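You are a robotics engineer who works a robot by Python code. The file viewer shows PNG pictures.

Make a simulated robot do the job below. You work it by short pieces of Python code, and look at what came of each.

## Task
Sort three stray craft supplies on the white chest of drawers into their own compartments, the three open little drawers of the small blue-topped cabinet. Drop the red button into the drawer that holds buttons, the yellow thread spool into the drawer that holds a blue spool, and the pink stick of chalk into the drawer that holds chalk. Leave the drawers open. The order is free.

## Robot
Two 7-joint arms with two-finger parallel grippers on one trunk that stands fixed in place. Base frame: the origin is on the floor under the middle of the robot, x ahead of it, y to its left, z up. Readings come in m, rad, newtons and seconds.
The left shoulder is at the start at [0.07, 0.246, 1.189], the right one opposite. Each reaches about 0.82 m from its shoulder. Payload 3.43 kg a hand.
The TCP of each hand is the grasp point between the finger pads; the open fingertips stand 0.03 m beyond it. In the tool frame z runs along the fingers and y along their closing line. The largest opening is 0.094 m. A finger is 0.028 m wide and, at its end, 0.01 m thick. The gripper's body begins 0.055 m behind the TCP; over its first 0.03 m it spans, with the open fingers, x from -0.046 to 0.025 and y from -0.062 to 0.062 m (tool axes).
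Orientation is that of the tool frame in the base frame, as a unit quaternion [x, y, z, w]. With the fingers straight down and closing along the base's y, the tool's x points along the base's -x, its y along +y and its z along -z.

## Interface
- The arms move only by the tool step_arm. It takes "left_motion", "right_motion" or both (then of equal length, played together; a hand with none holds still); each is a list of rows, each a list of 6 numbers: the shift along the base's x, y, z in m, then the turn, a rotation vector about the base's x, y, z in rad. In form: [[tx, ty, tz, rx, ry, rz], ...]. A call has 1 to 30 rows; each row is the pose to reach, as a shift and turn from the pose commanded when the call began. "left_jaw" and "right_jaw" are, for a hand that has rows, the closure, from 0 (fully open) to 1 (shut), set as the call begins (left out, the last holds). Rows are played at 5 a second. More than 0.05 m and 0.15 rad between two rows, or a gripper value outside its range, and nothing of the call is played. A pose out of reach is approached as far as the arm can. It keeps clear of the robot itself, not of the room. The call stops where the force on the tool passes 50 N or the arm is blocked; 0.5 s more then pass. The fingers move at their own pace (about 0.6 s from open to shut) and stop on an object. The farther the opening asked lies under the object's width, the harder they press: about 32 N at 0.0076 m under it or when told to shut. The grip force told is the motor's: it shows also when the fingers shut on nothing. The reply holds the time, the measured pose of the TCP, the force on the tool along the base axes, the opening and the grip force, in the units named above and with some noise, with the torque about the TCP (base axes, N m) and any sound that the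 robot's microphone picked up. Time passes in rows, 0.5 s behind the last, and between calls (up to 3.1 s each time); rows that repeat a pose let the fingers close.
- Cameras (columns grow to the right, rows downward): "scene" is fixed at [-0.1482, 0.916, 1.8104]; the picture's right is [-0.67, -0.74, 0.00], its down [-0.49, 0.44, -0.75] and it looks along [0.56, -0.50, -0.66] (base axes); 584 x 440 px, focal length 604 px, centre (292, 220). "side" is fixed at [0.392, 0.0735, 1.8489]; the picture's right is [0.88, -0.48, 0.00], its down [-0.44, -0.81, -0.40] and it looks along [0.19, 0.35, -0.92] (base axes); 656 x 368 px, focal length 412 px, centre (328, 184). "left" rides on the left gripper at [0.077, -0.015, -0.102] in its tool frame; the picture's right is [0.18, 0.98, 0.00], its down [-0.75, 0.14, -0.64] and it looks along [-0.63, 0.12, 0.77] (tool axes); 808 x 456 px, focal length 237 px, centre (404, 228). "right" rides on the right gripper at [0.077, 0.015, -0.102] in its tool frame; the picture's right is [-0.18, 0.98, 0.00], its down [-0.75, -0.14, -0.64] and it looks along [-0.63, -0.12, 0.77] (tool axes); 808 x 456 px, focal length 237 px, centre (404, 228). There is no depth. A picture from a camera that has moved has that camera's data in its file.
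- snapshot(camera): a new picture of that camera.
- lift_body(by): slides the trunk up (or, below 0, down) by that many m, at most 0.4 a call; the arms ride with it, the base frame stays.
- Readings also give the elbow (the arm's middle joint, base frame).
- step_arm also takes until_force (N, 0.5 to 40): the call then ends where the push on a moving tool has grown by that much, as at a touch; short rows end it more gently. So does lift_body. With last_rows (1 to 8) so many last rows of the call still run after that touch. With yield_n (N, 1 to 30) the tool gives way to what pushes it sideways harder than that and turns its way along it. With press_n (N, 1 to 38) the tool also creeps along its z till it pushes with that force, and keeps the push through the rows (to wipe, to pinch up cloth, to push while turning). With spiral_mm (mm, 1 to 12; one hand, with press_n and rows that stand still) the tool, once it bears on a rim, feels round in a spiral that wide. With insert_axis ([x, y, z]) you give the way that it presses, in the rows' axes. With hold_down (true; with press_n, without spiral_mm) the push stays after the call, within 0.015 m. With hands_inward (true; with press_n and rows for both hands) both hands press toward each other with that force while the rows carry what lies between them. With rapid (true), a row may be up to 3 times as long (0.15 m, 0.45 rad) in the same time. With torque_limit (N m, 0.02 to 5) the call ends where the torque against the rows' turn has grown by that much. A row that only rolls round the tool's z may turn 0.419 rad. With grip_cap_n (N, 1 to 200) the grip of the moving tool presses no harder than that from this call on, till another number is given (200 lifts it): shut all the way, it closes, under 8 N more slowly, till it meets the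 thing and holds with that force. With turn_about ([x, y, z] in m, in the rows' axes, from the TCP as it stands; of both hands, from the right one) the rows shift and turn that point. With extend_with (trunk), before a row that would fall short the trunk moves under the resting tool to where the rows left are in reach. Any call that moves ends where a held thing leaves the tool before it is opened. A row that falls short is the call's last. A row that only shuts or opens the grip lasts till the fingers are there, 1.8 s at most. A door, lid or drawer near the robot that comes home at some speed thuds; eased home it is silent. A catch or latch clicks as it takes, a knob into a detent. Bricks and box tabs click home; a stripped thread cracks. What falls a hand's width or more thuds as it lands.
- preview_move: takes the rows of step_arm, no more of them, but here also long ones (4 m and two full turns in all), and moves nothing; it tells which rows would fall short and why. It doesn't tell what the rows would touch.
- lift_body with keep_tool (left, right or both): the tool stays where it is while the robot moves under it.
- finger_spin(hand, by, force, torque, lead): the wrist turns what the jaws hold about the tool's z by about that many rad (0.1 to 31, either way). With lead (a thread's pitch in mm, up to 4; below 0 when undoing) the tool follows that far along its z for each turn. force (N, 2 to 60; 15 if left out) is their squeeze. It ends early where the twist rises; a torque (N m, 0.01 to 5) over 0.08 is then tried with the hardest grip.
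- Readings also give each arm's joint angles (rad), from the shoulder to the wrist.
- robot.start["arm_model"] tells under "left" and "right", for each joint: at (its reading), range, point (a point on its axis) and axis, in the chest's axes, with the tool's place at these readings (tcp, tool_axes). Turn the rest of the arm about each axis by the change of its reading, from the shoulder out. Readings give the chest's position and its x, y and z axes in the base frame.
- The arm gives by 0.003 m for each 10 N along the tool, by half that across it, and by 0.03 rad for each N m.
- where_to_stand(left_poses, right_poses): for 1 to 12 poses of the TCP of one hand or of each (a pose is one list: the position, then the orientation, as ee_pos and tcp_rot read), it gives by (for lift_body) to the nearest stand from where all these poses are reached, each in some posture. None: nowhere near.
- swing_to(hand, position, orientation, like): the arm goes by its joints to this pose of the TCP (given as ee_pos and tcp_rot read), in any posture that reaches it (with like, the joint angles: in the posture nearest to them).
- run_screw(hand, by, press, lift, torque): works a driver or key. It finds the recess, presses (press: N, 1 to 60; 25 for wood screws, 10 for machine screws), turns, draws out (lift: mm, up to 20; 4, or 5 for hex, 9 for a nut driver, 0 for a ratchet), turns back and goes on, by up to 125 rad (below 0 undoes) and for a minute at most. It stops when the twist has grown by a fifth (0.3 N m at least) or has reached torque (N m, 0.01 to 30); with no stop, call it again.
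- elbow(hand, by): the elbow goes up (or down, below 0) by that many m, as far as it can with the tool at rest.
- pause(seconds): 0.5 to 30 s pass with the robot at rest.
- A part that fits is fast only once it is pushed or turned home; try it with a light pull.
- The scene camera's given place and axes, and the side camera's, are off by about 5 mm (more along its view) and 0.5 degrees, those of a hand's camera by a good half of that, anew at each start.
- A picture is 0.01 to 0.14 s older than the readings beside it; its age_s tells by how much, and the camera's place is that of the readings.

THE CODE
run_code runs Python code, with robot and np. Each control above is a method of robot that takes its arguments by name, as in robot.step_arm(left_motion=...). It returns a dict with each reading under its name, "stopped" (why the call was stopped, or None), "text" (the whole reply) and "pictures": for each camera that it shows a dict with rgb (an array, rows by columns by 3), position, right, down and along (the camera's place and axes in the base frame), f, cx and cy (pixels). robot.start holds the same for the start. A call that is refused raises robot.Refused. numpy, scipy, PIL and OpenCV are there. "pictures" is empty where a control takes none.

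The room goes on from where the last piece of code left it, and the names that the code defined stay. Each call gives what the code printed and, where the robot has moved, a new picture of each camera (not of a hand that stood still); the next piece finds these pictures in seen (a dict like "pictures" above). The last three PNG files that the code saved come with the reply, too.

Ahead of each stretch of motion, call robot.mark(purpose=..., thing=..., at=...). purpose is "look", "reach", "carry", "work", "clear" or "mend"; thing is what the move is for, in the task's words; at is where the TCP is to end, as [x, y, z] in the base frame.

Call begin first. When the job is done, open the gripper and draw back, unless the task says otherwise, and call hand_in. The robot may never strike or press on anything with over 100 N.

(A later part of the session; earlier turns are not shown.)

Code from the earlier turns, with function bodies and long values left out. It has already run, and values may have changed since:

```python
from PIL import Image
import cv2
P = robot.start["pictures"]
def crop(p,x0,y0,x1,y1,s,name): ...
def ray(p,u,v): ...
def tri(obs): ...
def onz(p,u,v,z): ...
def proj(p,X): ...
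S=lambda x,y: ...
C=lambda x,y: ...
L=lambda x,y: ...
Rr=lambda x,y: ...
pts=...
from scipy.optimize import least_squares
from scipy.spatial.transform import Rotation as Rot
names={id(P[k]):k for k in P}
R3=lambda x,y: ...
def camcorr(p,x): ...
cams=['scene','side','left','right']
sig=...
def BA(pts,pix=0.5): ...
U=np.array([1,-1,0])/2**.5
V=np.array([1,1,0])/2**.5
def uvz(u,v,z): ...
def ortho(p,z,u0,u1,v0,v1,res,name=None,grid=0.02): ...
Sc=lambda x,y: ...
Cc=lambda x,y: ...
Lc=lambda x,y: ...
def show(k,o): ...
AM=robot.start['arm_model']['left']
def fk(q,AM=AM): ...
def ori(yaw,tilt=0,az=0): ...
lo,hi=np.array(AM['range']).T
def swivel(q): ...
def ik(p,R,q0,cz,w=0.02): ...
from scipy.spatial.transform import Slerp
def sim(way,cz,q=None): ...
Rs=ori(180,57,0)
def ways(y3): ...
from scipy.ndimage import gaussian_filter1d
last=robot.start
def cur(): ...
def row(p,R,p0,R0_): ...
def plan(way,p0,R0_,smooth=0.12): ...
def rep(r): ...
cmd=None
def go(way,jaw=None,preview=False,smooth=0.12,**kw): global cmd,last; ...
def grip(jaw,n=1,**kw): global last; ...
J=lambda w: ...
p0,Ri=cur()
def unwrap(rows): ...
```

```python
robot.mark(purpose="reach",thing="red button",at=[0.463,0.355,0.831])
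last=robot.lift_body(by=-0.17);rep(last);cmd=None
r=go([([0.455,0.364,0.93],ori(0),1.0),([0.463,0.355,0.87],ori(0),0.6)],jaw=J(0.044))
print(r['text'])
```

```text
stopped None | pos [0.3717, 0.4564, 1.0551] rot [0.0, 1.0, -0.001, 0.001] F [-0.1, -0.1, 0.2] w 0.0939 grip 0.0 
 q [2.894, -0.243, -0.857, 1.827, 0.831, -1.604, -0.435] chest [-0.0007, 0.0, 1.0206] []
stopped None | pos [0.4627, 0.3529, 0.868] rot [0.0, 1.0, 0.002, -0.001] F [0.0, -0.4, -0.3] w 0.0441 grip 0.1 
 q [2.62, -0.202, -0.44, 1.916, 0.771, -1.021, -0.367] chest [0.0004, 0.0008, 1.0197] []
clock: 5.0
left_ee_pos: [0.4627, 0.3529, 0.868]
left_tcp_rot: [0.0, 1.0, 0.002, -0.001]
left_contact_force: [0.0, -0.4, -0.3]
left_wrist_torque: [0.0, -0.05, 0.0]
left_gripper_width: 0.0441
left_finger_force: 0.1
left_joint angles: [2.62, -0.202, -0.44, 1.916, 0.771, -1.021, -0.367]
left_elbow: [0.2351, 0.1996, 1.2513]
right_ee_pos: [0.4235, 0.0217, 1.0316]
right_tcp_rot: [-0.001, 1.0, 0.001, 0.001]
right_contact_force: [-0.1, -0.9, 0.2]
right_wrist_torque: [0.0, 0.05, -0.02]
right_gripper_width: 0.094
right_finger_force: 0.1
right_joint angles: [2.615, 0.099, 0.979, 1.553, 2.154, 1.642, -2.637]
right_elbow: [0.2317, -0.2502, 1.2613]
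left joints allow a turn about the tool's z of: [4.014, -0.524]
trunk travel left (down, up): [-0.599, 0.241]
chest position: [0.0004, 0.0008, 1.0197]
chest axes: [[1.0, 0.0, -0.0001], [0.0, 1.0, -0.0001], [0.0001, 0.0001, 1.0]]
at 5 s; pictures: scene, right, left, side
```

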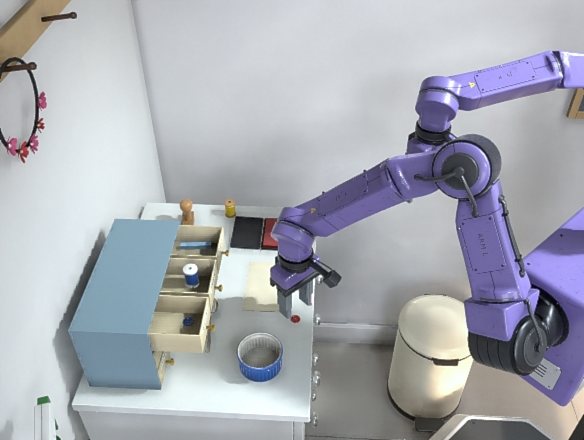

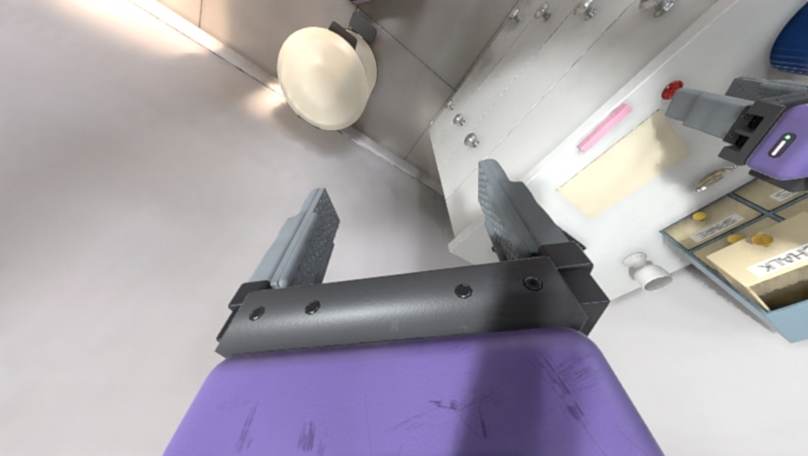

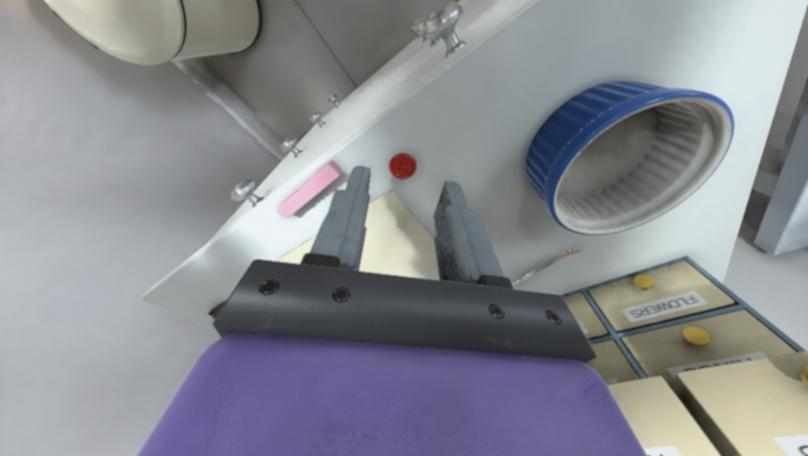

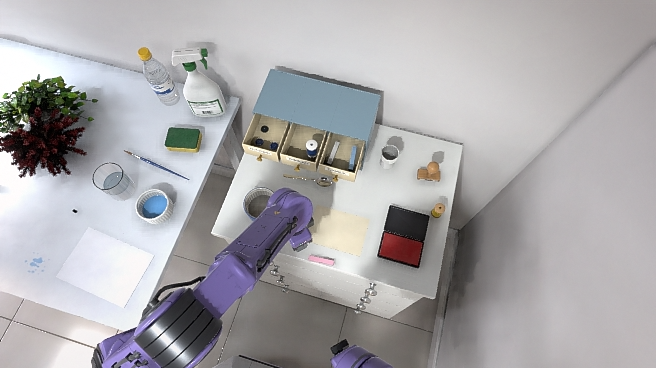

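```python
P1=dict(seen)
for k in P1: names[id(P1[k])]=k
print({k:np.round(v,4) for k,v in P1['left'].items() if k!='rgb'})
crop(P1['left'],265,130,505,290,5,'a.png')
crop(P1['right'],540,50,808,250,4,'b.png')
def redc(p,x,y,r=20):
    im=p['rgb'][y-r:y+r,x-r:x+r].astype(float);s=(im[...,0]-im[...,1])/(im[...,0]+im[...,1]+1)
    g=im[...,1];bg=np.median(g[s<0.05]);fg=np.median(g[s>0.35])
    m=cv2.dilate((s>0.3).astype('u1'),np.ones((3,3),'u1'))&(g<(bg+fg)/2)
    from scipy.ndimage import binary_fill_holes
    m=binary_fill_holes(m);yy,xx=np.nonzero(m)
    return xx.mean()+x-r+.5,yy.mean()+y-r+.5,m.sum()
for p,x,y,r in [(P1['left'],403,165,20),(P['left'],347,122,10),(P['right'],590,71,12),(P['side'],297,243,8),(P['scene'],295,319,8)]:
    print(redc(p,x,y,r))
```

```text
{'position': array([0.3844, 0.3383, 0.9708]), 'right': array([-0.1868,  0.9824,  0.0013]), 'down': array([0.7543, 0.1426, 0.6409]), 'along': array([ 0.6294,  0.1206, -0.7677]), 'f': np.float64(236.9), 'cx': np.float64(404.0), 'cy': np.float64(228.0), 'age_s': np.float64(0.035)}
(np.float64(402.93806104129266), np.float64(166.1463195691203), np.int64(557))
(np.float64(347.43939393939394), np.float64(122.4090909090909), np.int64(66))
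(np.float64(589.5677966101695), np.float64(71.4322033898305), np.int64(118))
(np.float64(297.32608695652175), np.float64(243.06521739130434), np.int64(46))
(np.float64(295.5), np.float64(319.12068965517244), np.int64(58))
at 5 s; pictures: a.png, b.png
```

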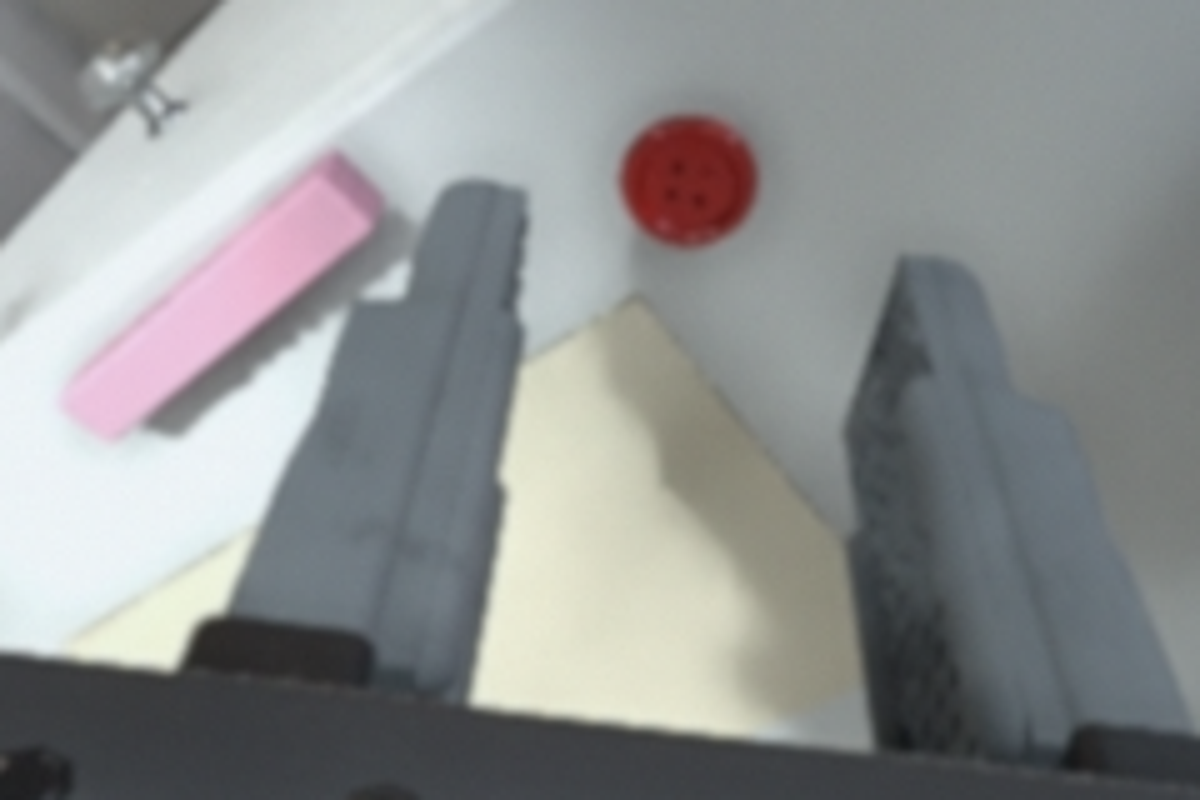

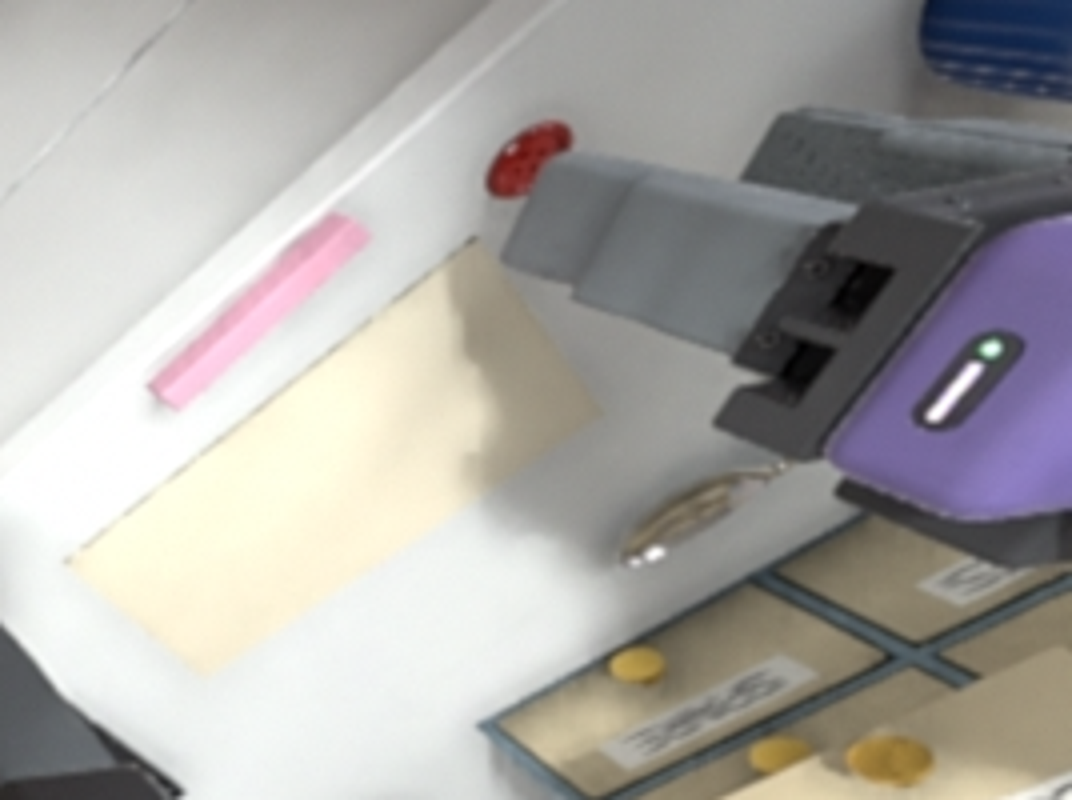

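```python
L1=lambda x,y:(P1['left'],265+x/5,130+y/5)
R1=lambda x,y:(P1['right'],540+x/4,50+y/4)
pts['button']=[(P1['left'],402.94,166.15),(P['left'],347.44,122.41),(P['right'],589.57,71.43),(P['side'],297.33,243.07),(P['scene'],295.5,319.12),R1(529,159)]
pts['paperFL']+=[L1(637,292),R1(474,238)]
pts['paperBL']+=[R1(604,411)]
pts['paperFR']+=[R1(68,562)]
pts['paperBR']+=[R1(208,680)]
pts['chLB']=[L1(372,228),R1(371,235)]
pts['chLF']=[L1(320,174),R1(352,219)]
pts['chRB']=[L1(111,444),R1(178,410)]
pts['chRF']=[L1(60,405),R1(160,397)]
pts['topFR']+=[(P1['left'],142,298),(P1['right'],448,246)]
corr,X=BA(pts)
for c in cams: print(c,np.round(corr[c],4))
for k in X: print(k,np.round(X[k],4),'u,v',round(X[k]@U,4),round(X[k]@V,4))
pl=camcorr(P1['left'],corr['left'])
print('dia',np.linalg.norm(onz(pl,*L1(619,181)[1:],X['button'][2])-onz(pl,*L1(759,181)[1:],X['button'][2])))
p,R=cur()
for sx in(1,-1):
  for sy in (1,-1):
    w=p+R.apply([sx*.013,sy*.022,.03]);print(sx,sy,np.round((proj(pl,w)-[265,130])*5),np.round((proj(camcorr(P1['right'],corr['right']),w)-[540,50])*4))
```

```text
rms 0.4333481196482314
scene [-0.0014 -0.0002  0.0056  0.0054  0.0031 -0.0029]
side [-0.0003  0.0032  0.0018 -0.0074  0.0068  0.0028]
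left [-0.0007 -0.0001  0.0009 -0.0003  0.0015  0.0005]
right [ 0.001   0.0002 -0.0041 -0.004  -0.0028 -0.0059]
button [0.4626 0.3523 0.8024] u,v 0.078 0.5762
topFL [0.2759 0.4861 0.8004] u,v -0.1487 0.5388
topFR [0.6973 0.065  0.7976] u,v 0.4471 0.539
topBR [1.0062 0.3808 0.8038] u,v 0.4422 0.9807
paperFL [0.4843 0.3474 0.8014] u,v 0.0968 0.5881
paperBL [0.5563 0.4206 0.8033] u,v 0.0959 0.6908
bluespooltop [0.592  0.5108 0.9652] u,v 0.0574 0.7798
yspooltop [0.8223 0.2471 0.8454] u,v 0.4067 0.7562
chalkmid [0.494  0.2823 0.8099] u,v 0.1497 0.5489
cabFL [0.5054 0.6577 0.9734] u,v -0.1077 0.8225
cabFR [0.7108 0.4529 0.9731] u,v 0.1824 0.8229
cabBL [0.602  0.7565 0.9728] u,v -0.1093 0.9606
cabBR [0.8096 0.5499 0.9734] u,v 0.1836 0.9613
d1FL [0.4466 0.592  0.9692] u,v -0.1029 0.7344
d3FR [0.6469 0.3929 0.9661] u,v 0.1796 0.7352
knob1 [0.4677 0.5517 0.9361] u,v -0.0594 0.7208
knob2 [0.5364 0.4825 0.9343] u,v 0.0381 0.7205
knob3 [0.6056 0.414  0.9343] u,v 0.1355 0.721
stamp [0.865  0.3465 0.8654] u,v 0.3666 0.8567
paperFR [0.5877 0.244  0.8044] u,v 0.243 0.5881
paperBR [0.6603 0.3178 0.805 ] u,v 0.2421 0.6916
chLB [0.4745 0.3068 0.8111] u,v 0.1186 0.5525
chLF [0.468  0.2992 0.8103] u,v 0.1193 0.5424
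chRB [0.524  0.264  0.8108] u,v 0.1839 0.5572
chRF [0.5176 0.2564 0.8103] u,v 0.1847 0.5474
dia 0.021195437585275412
1 1 [890. 243.] [765. 114.]
1 -1 [535. 181.] [580. 148.]
-1 1 [835. 410.] [701. 219.]
-1 -1 [515. 360.] [529. 249.]
at 5 s; pictures: none, as the robot has not moved
```

```python
cmd=(np.array([0.462,0.3535,0.8683]),ori(0))
tgt=np.array([0.4628,0.3527])
zs=[0.863,0.858,0.853,0.848,0.843,0.839,0.8365,0.835,0.834,0.833,0.832,0.831,0.830,0.829,0.828,0.827]
rows=[[float((tgt[0]-cmd[0][0])*min(1,(i+1)/3)),float((tgt[1]-cmd[0][1])*min(1,(i+1)/3)),float(z-cmd[0][2]),0,0,0] for i,z in enumerate(zs)]
last=robot.step_arm(left_motion=rows,left_jaw=J(0.036),until_force=2.5);rep(last);cmd=None
print(last['text'][:400])
```

```text
stopped stopped in row 16 (left hand): the force on the tool changed by as much as was asked; the commanded pose now lies on the row's line, as far along as the tool got | pos [0.4636, 0.352, 0.8298] rot [0.0, 1.0, 0.001, -0.001] F [0.8, 0.8, 1.3] w 0.0362 grip 0.1 
 q [2.539, -0.169, -0.414, 1.922, 0.766, -0.906, -0.417] chest [0.0004, 0.0008, 1.0197] []
clock: 8.7
left_ee_pos: [0.4636, 0.352, 0.8298]
left_tcp_rot: [0.0, 1.0, 0.001, -0.001]
left_contact_force: [0.8, 0.8, 1.3]
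left_wrist_torque: [-0.02, 0.0, 0.03]
left_gripper_width: 0.0362
left_finger_force: 0.1
left_joint angles: [2.539, -0.169, -0.414, 1.922, 0.766, -0.906, -0.417]
left_elbow: [0.2537, 0.2088, 1.2419]
right_ee_pos: [0.4234, 0.0217, 1.0314]
right_tcp_rot: [-0.001, 1.0, 0.001, 0.0
at 9 s; pictures: scene, left, side
```

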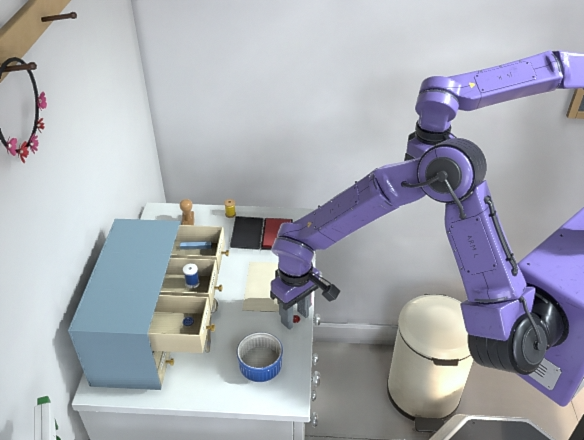

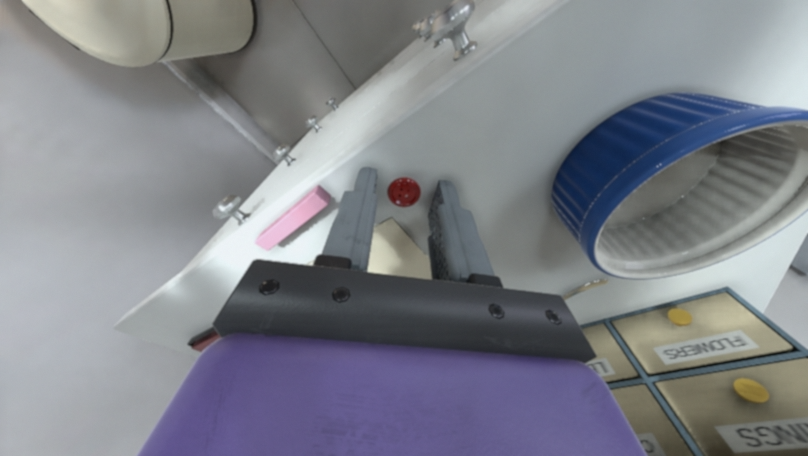

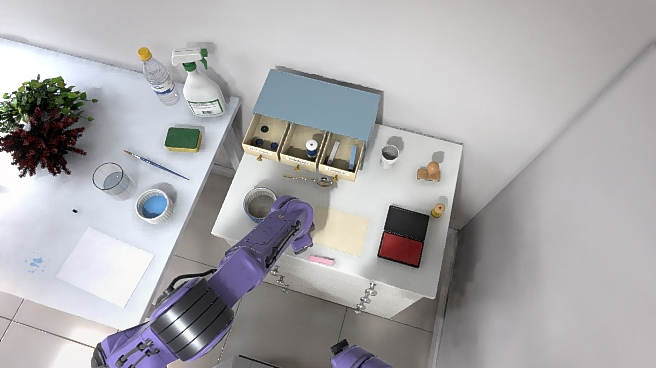

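```python
P2=dict(seen)
for k in P2: names[id(P2[k])]=k
last=robot.step_arm(left_motion=[[0,0,0.0006,0,0,0]]*5,left_jaw=1.0,grip_cap_n=10);rep(last)
crop(robot.snapshot(camera='left')['pictures']['left'],300,130,500,290,5,'a.png')
```

```text
stopped None | pos [0.4639, 0.3529, 0.8313] rot [0.0, 1.0, 0.001, -0.001] F [0.1, -0.3, 1.1] w 0.0208 grip 8.7 
 q [2.541, -0.168, -0.415, 1.922, 0.764, -0.906, -0.419] chest [0.0004, 0.0008, 1.0197] []
at 11 s; pictures: scene, left, side, a.png
```

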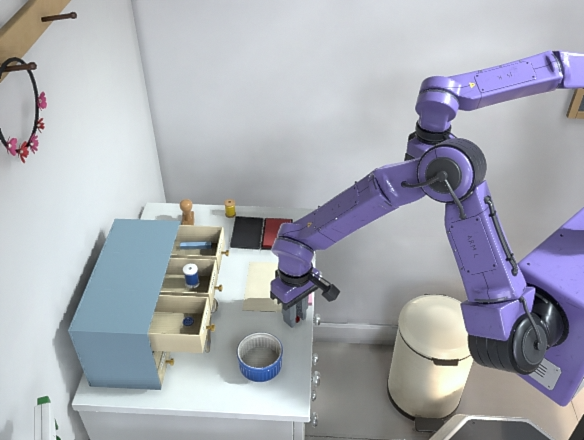

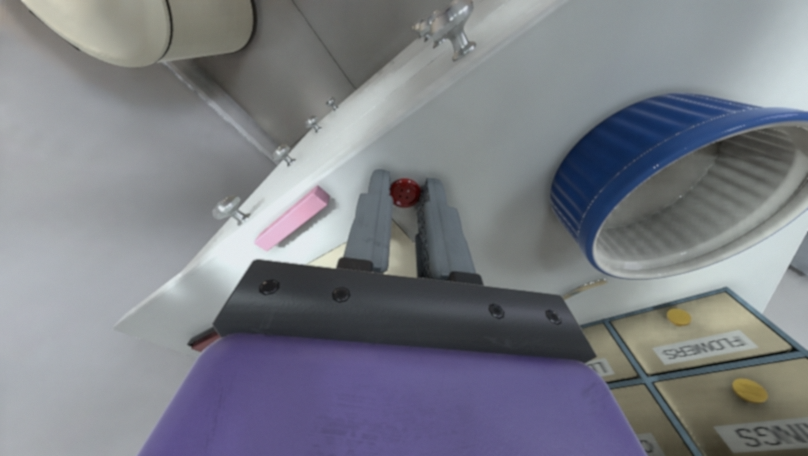

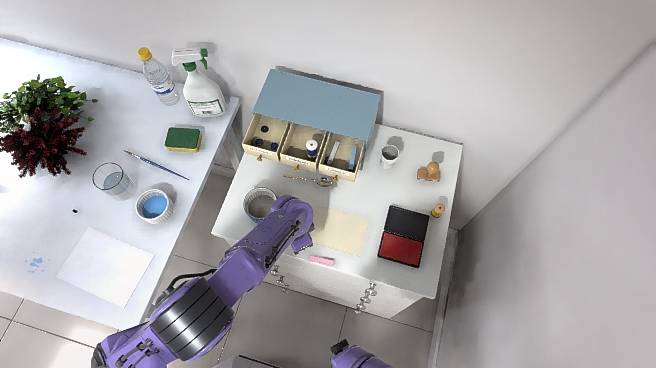

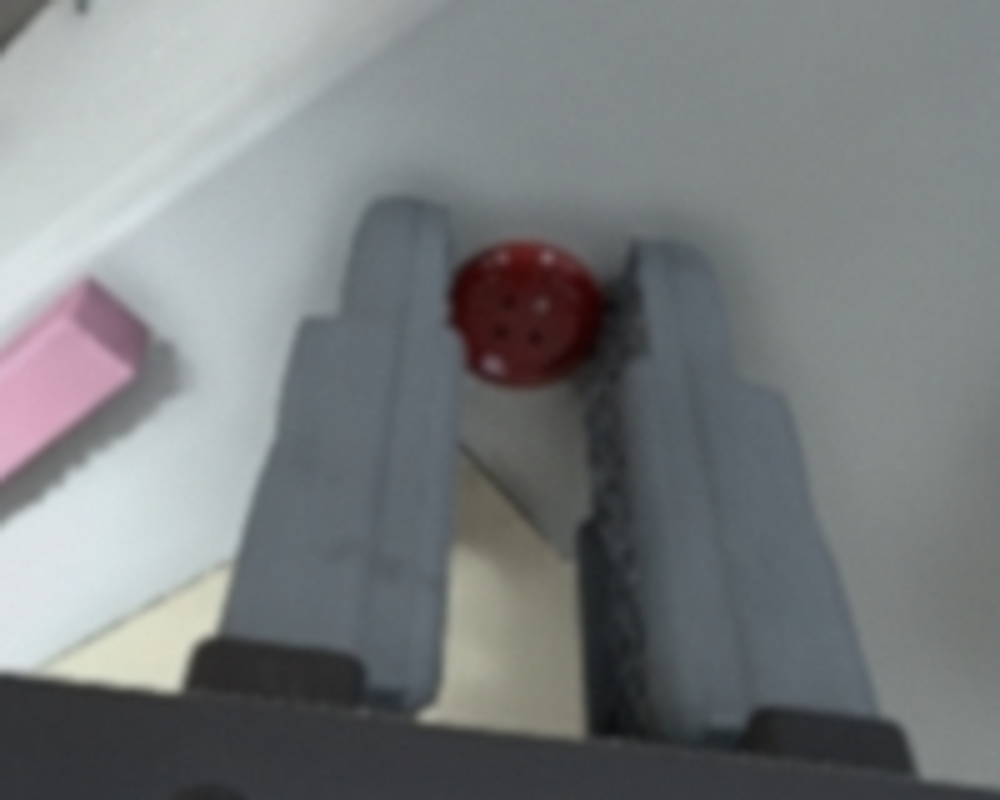

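```python
pl=camcorr(P2['left'],corr['left']);p,R=cur()
def toolpt(pl,u,v,p,R,ax=0,val=0.014):
    o,d=ray(pl,u,v);o=R.inv().apply(o-p);d=R.inv().apply(d);return np.round(o+d*(val-o[ax])/d[ax],4)
for x,y in [(375,203),(343,315),(300,320),(270,470),(218,635),(710,262),(742,380),(785,395),(822,540),(875,705)]:
    print((x,y),toolpt(pl,300+x/5,130+y/5,p,R))
cmd=(np.array([0.4635,0.3526,0.8307]),ori(0))
d1=uvz(-0.059,0.780,1.02)
robot.mark(purpose="carry",thing="red button",at=list(map(float,uvz(-0.059,0.780,0.96))))
go([([0.464,0.356,0.88],ori(0),0.5),([0.478,0.43,1.025],ori(0),0.9),(d1,ori(0),1.0)]);
```

```text
(375, 203) [ 0.014  -0.0206  0.0268]
(343, 315) [ 0.014  -0.0215  0.002 ]
(300, 320) [ 0.014  -0.0254 -0.0001]
(270, 470) [ 0.014  -0.0246 -0.0232]
(218, 635) [ 0.014  -0.0253 -0.0419]
(710, 262) [0.014  0.0195 0.0265]
(742, 380) [0.014  0.0198 0.0019]
(785, 395) [0.014  0.0242 0.0004]
(822, 540) [ 0.014   0.0236 -0.0219]
(875, 705) [ 0.014   0.024  -0.0405]
stopped None | pos [0.508, 0.5937, 1.0203] rot [0.0, 1.0, 0.0, -0.001] F [0.0, 0.5, -1.1] w 0.0208 grip 9.4 
 q [2.435, 0.38, -0.66, 0.866, 0.747, -1.822, -0.168] chest [0.0003, 0.0007, 1.0199] []
at 14 s; pictures: scene, left, side
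```

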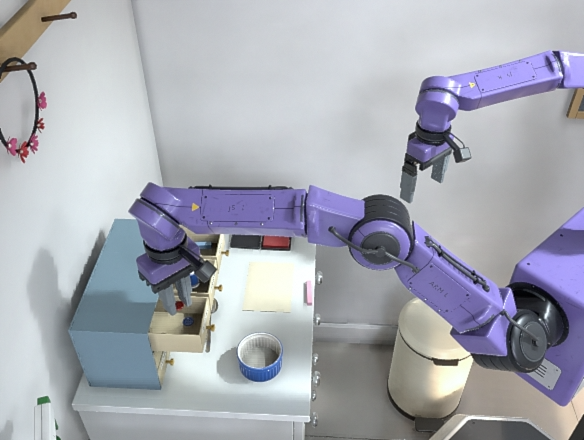

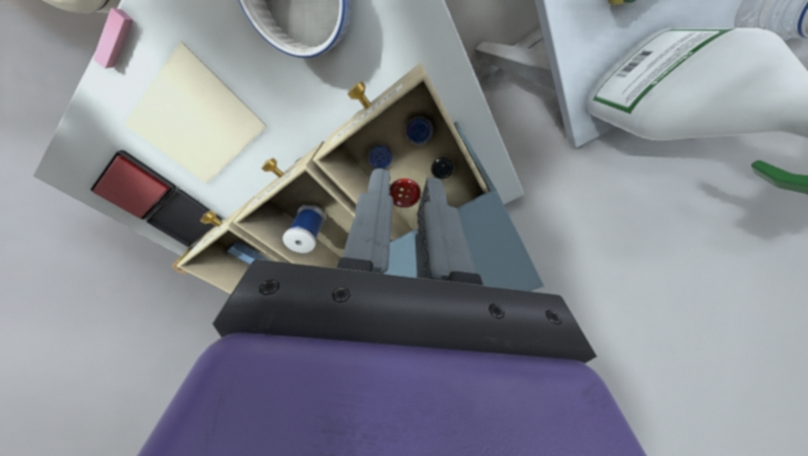

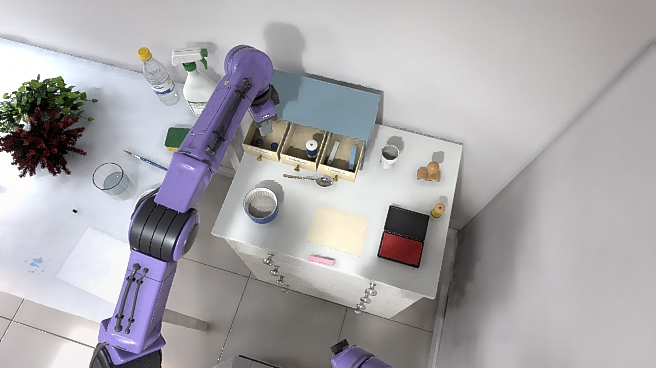

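```python
P3=dict(seen)
for k in P3: names[id(P3[k])]=k
crop(P3['left'],160,50,520,300,4,'a.png')
crop(P2['left'],240,160,440,280,6,'b.png')
pl=camcorr(P3['left'],corr['left'])
ortho(pl,0.966,-0.13,0.21,0.70,0.87,0.0003,'c.png');
```

```text
at 14 s; pictures: a.png, b.png, c.png
```

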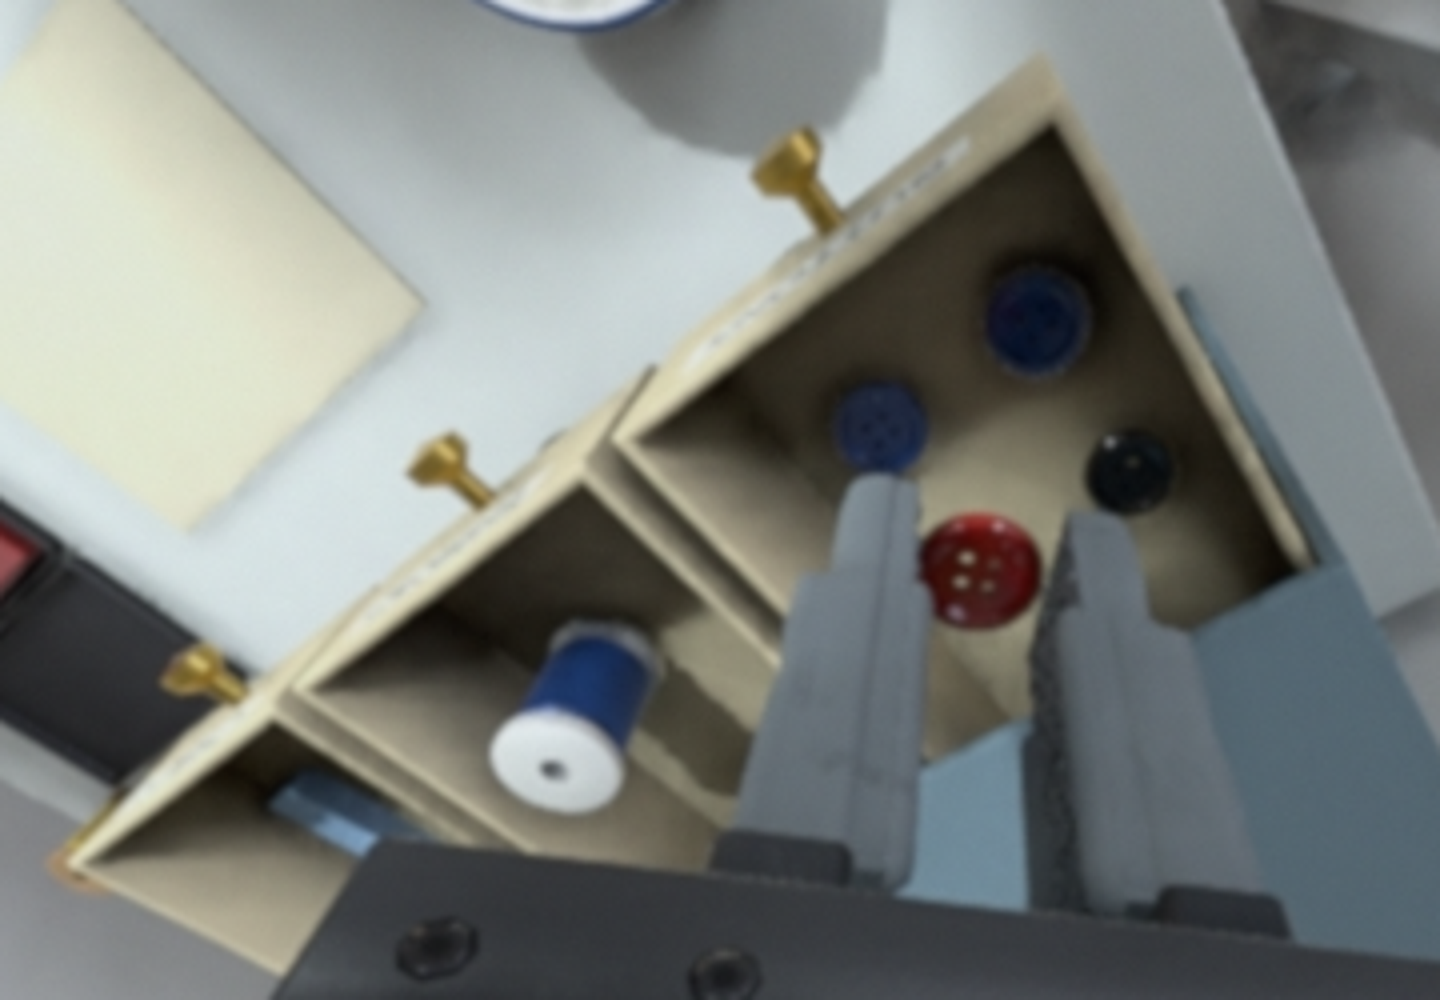

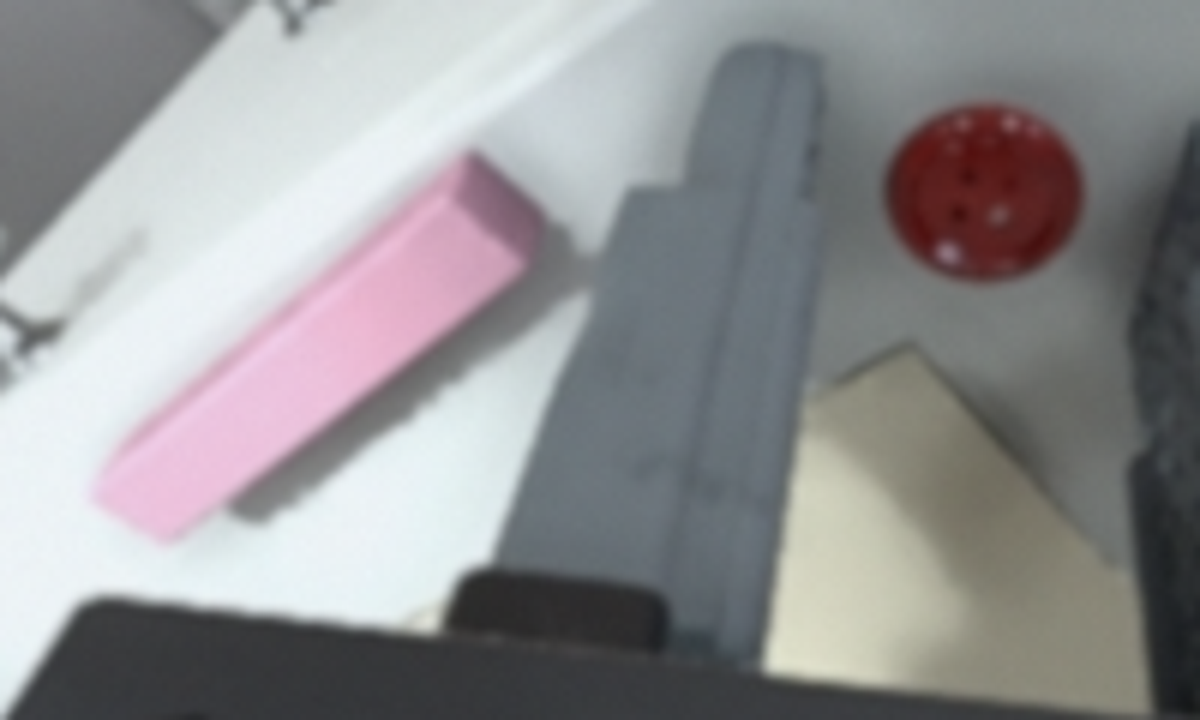

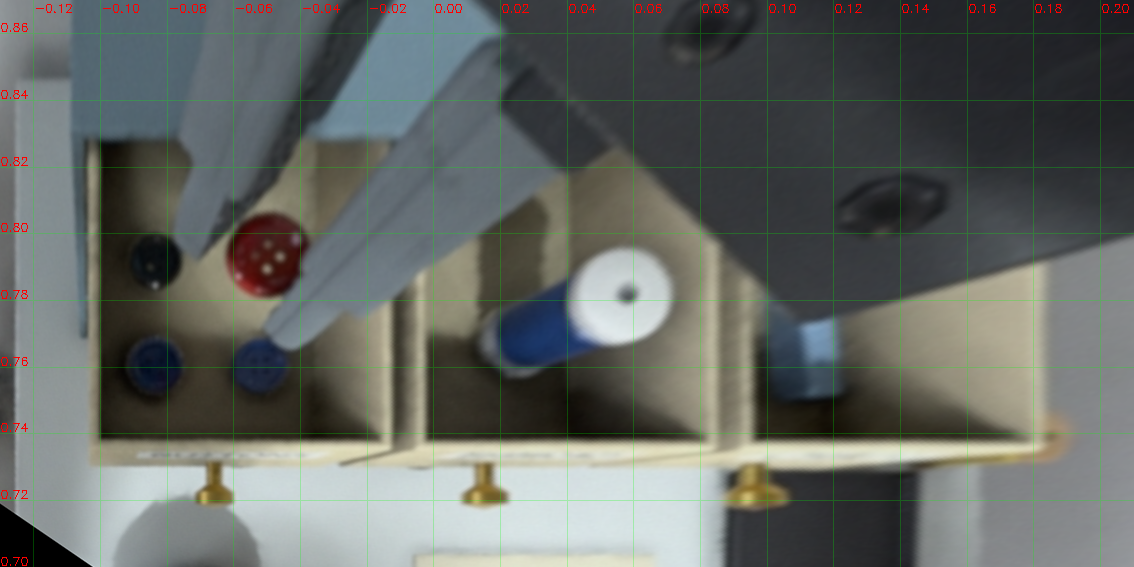

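```python
L3=lambda x,y:(P3['left'],160+x/4,50+y/4)
L2=lambda x,y:(P2['left'],240+x/6,160+y/6)
pts['button']+=[L2(985,192)]
pts['paperFL']+=[L2(911,342),(P3['left'],182.5,41.5)]
pts['paperBL']+=[L3(427,303)]
pts['paperBR']+=[L3(188,532)]
pts['chLB']+=[L2(526,263)];pts['chLF']+=[L2(455,199)];pts['chRB']+=[L2(165,546)];pts['chRF']+=[L2(93,498)]
pts['bluespooltop']+=[L3(553,769)]
pts['bb1']=[S(296,384),C(513,565),L(915,727),L3(881,428)]
pts['bb2']=[S(237,371),L(992,686),L3(1037,320)]
pts['bb3']=[S(258,316),L3(1130,471)]
pts['cabFL']+=[L3(1344,560)]
pts['cabBL']+=[(P3['left'],543.5,287)]
pts['d3FR']+=[L3(68,865)]
pts['d1FL']+=[L3(1062,103)]
def BA(pts,pix=0.5,zfix={'paperFL':.8005,'paperBL':.8005,'paperFR':.8005,'paperBR':.8005,'topFL':.8,'topFR':.8,'topBR':.8}):
    keys=list(pts)
    pics=list({id(p):p for k in keys for p,u,v in pts[k] if names[id(p)] in('left','right')})
    n0=24+6*len(pics)
    x0=np.concatenate([np.zeros(n0)]+[tri(pts[k])[0] for k in keys])
    def res(x):
        r=[x[6*i:6*i+6]/np.array(sig[c]) for i,c in enumerate(cams)]
        r+=[x[24+6*i:30+6*i]/np.array([.0006]*3+[.0015]*3) for i in range(len(pics))]
        cache={}
        for j,k in enumerate(keys):
            X=x[n0+3*j:n0+3+3*j]
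            if k in zfix: r.append([(X[2]-zfix[k])/.0007])
            for p,u,v in pts[k]:
                if id(p) not in cache:
                    i=cams.index(names[id(p)]);c=x[6*i:6*i+6]
                    if id(p) in pics: m=pics.index(id(p));c=c+x[24+6*m:30+6*m]
                    cache[id(p)]=camcorr(p,c)
                r.append((proj(cache[id(p)],X)-[u,v])/pix)
        return np.concatenate(r)
    s=least_squares(res,x0,loss='soft_l1',f_scale=2.0,x_scale=0.002)
    print('rms',np.sqrt(np.mean(s.fun[n0:]**2))*pix)
    return {c:s.x[6*i:6*i+6] for i,c in enumerate(cams)},{k:s.x[n0+3*j:n0+3+3*j] for j,k in enumerate(keys)}
corr,X=BA(pts)
for c in cams: print(c,np.round(corr[c],4))
for k in X: print(k,np.round(X[k],4),'u,v',round(X[k]@U,4),round(X[k]@V,4))
```

```text
rms 0.4366363912295741
scene [-0.0015 -0.0027  0.0025  0.0025  0.0024 -0.0018]
side [ 0.0004  0.0036  0.0003 -0.0062  0.0063  0.0054]
left [ 0.0004 -0.0009  0.0001 -0.0021  0.002   0.0004]
right [ 0.0006  0.001  -0.003  -0.0003 -0.0018 -0.0053]
button [0.4625 0.3534 0.8007] u,v 0.0772 0.5769
topFL [0.2754 0.4879 0.7999] u,v -0.1502 0.5398
topFR [0.6964 0.0661 0.7988] u,v 0.4457 0.5391
topBR [1.0094 0.3816 0.8   ] u,v 0.4439 0.9836
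paperFL [0.4842 0.3486 0.7999] u,v 0.0959 0.5889
paperBL [0.5569 0.4224 0.8009] u,v 0.0951 0.6925
bluespooltop [0.5934 0.5122 0.9642] u,v 0.0574 0.7818
yspooltop [0.8239 0.2476 0.8426] u,v 0.4075 0.7577
chalkmid [0.4943 0.2832 0.8081] u,v 0.1492 0.5498
cabFL [0.505  0.6601 0.9734] u,v -0.1096 0.8239
cabFR [0.7125 0.4539 0.9717] u,v 0.1829 0.8248
cabBL [0.6037 0.7585 0.9724] u,v -0.1095 0.9633
cabBR [0.8116 0.5511 0.9718] u,v 0.1842 0.9636
d1FL [0.4473 0.594  0.9684] u,v -0.1037 0.7363
d3FR [0.6474 0.393  0.9659] u,v 0.1799 0.7357
knob1 [0.468  0.5534 0.9352] u,v -0.0604 0.7223
knob2 [0.5373 0.4839 0.933 ] u,v 0.0377 0.7221
knob3 [0.6067 0.415  0.9328] u,v 0.1356 0.7225
stamp [0.867  0.3473 0.8627] u,v 0.3675 0.8586
paperFR [0.5887 0.2452 0.8009] u,v 0.2429 0.5897
paperBR [0.6612 0.3192 0.8014] u,v 0.2419 0.6933
chLB [0.4743 0.3074 0.8096] u,v 0.118 0.5528
chLF [0.4681 0.3001 0.8087] u,v 0.1188 0.5432
chRB [0.5239 0.2642 0.8099] u,v 0.1836 0.5573
chRF [0.5176 0.2568 0.8093] u,v 0.1844 0.5476
bb1 [0.5174 0.5744 0.924 ] u,v -0.0403 0.772
bb2 [0.4892 0.6027 0.9229] u,v -0.0802 0.7721
bb3 [0.5162 0.6299 0.926 ] u,v -0.0804 0.8105
at 14 s; pictures: none, as the robot has not moved
```

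```python
t=uvz(-0.059,0.786,0.9585)
go([(uvz(-0.059,0.786,0.985),ori(0),0.5),(t,ori(0),0.7)])
if not last['stopped'] and np.linalg.norm(last['left_contact_force'])<3:
    robot.mark(purpose="clear",thing="red button",at=list(map(float,uvz(-0.059,0.784,1.02))))
    grip(J(0.029),2)
```

```text
stopped None | pos [0.5138, 0.597, 0.9575] rot [-0.001, 1.0, 0.001, -0.001] F [0.2, 0.0, 0.0] w 0.0208 grip 9.0 
 q [2.374, 0.386, -0.651, 0.967, 0.695, -1.623, -0.276] chest [0.0005, 0.0009, 1.0199] []
stopped None | pos [0.5133, 0.5968, 0.9576] rot [-0.001, 1.0, 0.001, 0.0] F [0.1, -0.2, 0.3] w 0.0289 grip 0.0 
 q [2.375, 0.384, -0.651, 0.97, 0.693, -1.621, -0.278] chest [0.0004, 0.0009, 1.0199] []
at 17 s; pictures: scene, left, side
```

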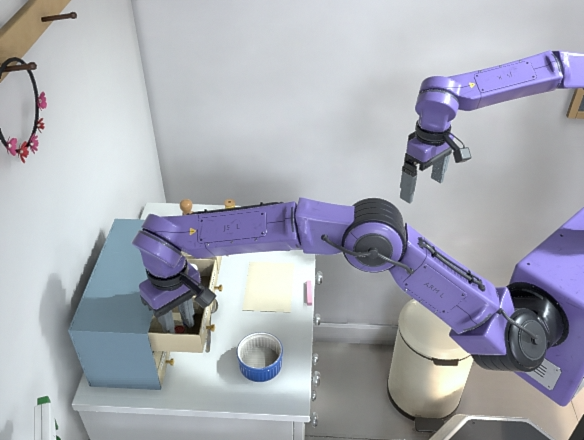

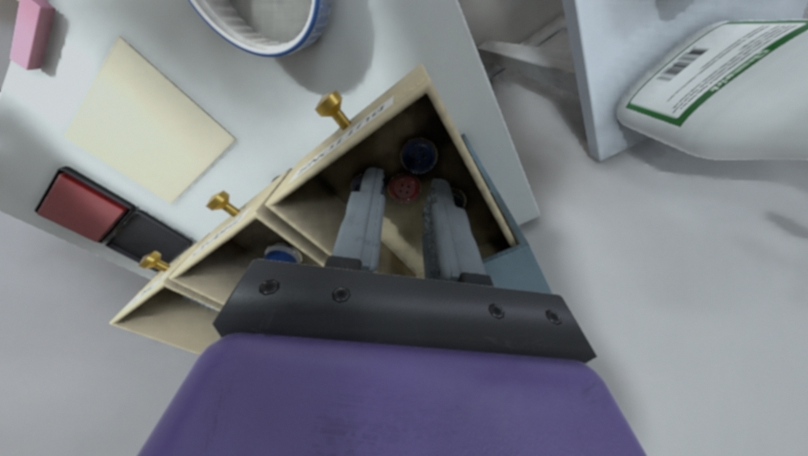

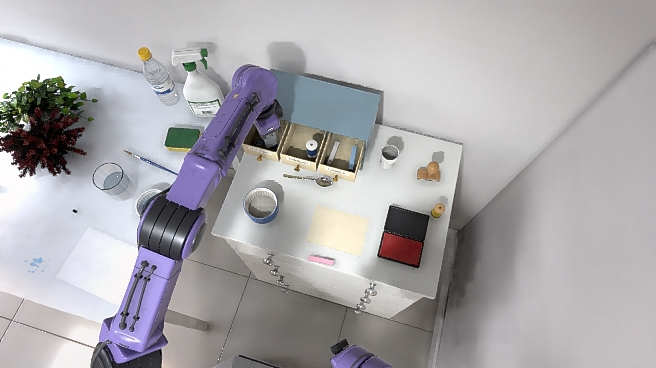

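```python
P4=dict(seen)
for k in P4: names[id(P4[k])]=k
Rc=ori(-41,15,-41);zc=Rc.apply([0,0,1])
gc=np.array([0.4962,0.2820,0.8047])-0.03*zc
robot.mark(purpose="reach",thing="pink stick of chalk",at=list(map(float,gc)))
way=[(uvz(-0.059,0.784,1.035),ori(0),0.8),([0.48,0.42,1.01],ori(-25,9,-41),1.0),(gc-0.09*zc,Rc,0.9),(gc-0.035*zc,Rc,0.5)]
for p,R in plan(way,*cmd): print(round(p@U,3),round(p@V,3),round(p[2],3),end=' | ')
go(way,preview=True)
go(way);
```

```text
-0.059 0.786 0.969 | -0.059 0.785 0.987 | -0.059 0.785 1.006 | -0.058 0.782 1.024 | -0.047 0.767 1.031 | -0.029 0.74 1.027 | -0.008 0.71 1.022 | 0.012 0.681 1.017 | 0.032 0.652 1.011 | 0.051 0.627 0.999 | 0.068 0.607 0.98 | 0.086 0.587 0.96 | 0.103 0.568 0.94 | 0.118 0.553 0.92 | 0.126 0.549 0.899 | 0.131 0.549 0.88 | 0.135 0.549 0.867 | 17 every row is in reach
stopped None | pos [0.4816, 0.294, 0.8674] rot [0.349, 0.928, -0.044, 0.123] F [-0.3, -0.8, 0.3] w 0.0289 grip 0.0 
 q [2.759, 0.019, -0.222, 2.019, 0.66, -0.737, -1.101] chest [0.0004, 0.0008, 1.0195] []
at 21 s; pictures: scene, left, side
```

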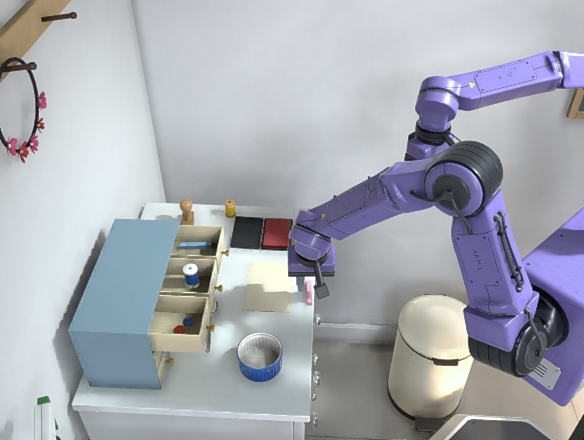

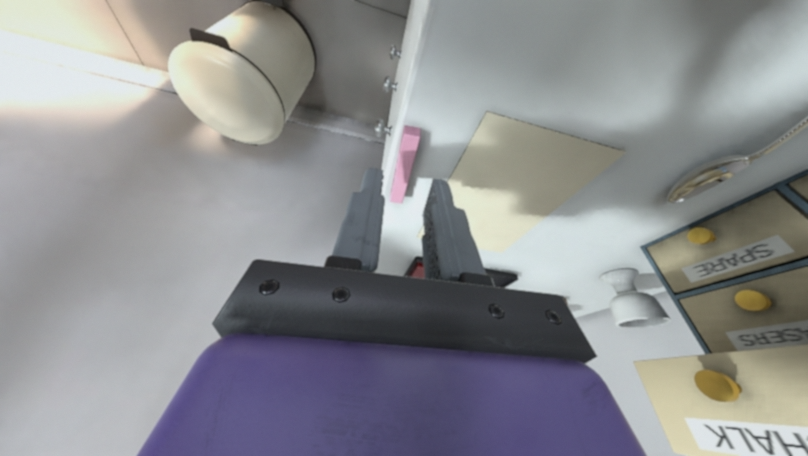

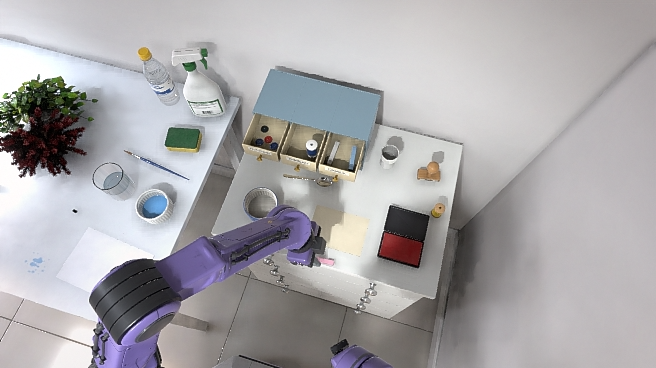

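```python
P5=dict(seen)
for k in P5: names[id(P5[k])]=k
pl=camcorr(P5['left'],corr['left'])
def overlay(p,pc,Xs,box,s,name):
    x0,y0,x1,y1=box
    im=np.array(Image.fromarray(p['rgb']).crop(box).resize(((x1-x0)*s,(y1-y0)*s),Image.BICUBIC))
    for x in Xs:
        a=(proj(pc,x)-[x0,y0])*s;cv2.drawMarker(im,(int(a[0]),int(a[1])),(0,255,0),cv2.MARKER_CROSS,12,1)
    Image.fromarray(im).save(name)
overlay(P5['left'],pl,[X[k] for k in('chLB','chLF','chRB','chRF','paperFL')],(340,100,500,230),7,'a.png')
print(cmd[0],cur()[0],(cmd[1]*cur()[1].inv()).as_rotvec())
```

```text
[0.48350334 0.29303704 0.86748518] [0.4816 0.294  0.8674] [-0.00304168  0.00288682  0.00329353]
at 21 s; pictures: a.png
```

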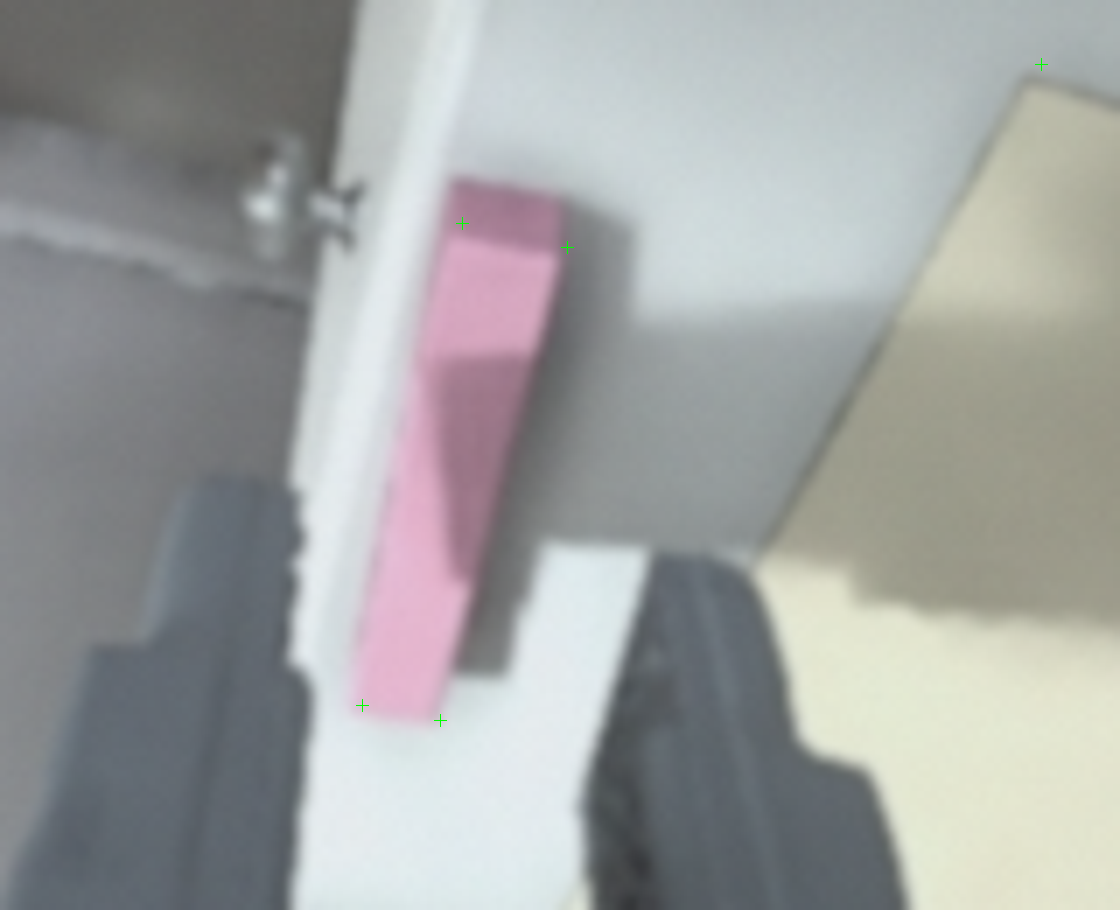

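```python
cmd=(cmd[0]+[-0.0012,0.001,-0.0003],cmd[1])
go([(gc,Rc,0.8)])
if not last['stopped'] and np.linalg.norm(last['left_contact_force'])<4:
    grip(1.0,3,grip_cap_n=10)
crop(robot.snapshot(camera='left')['pictures']['left'],320,110,500,280,5,'a.png')
```

```text
stopped None | pos [0.4913, 0.2862, 0.8345] rot [0.349, 0.928, -0.044, 0.123] F [-0.8, 0.4, -0.6] w 0.0289 grip 0.1 
 q [2.663, 0.044, -0.185, 1.997, 0.653, -0.641, -1.138] chest [0.0005, 0.0008, 1.0195] []
stopped None | pos [0.4912, 0.2858, 0.8342] rot [0.349, 0.928, -0.045, 0.123] F [0.1, 0.2, -0.1] w 0.0104 grip 13.1 
 q [2.662, 0.045, -0.185, 1.997, 0.653, -0.639, -1.138] chest [0.0004, 0.0008, 1.0195] []
at 24 s; pictures: scene, left, side, a.png
```

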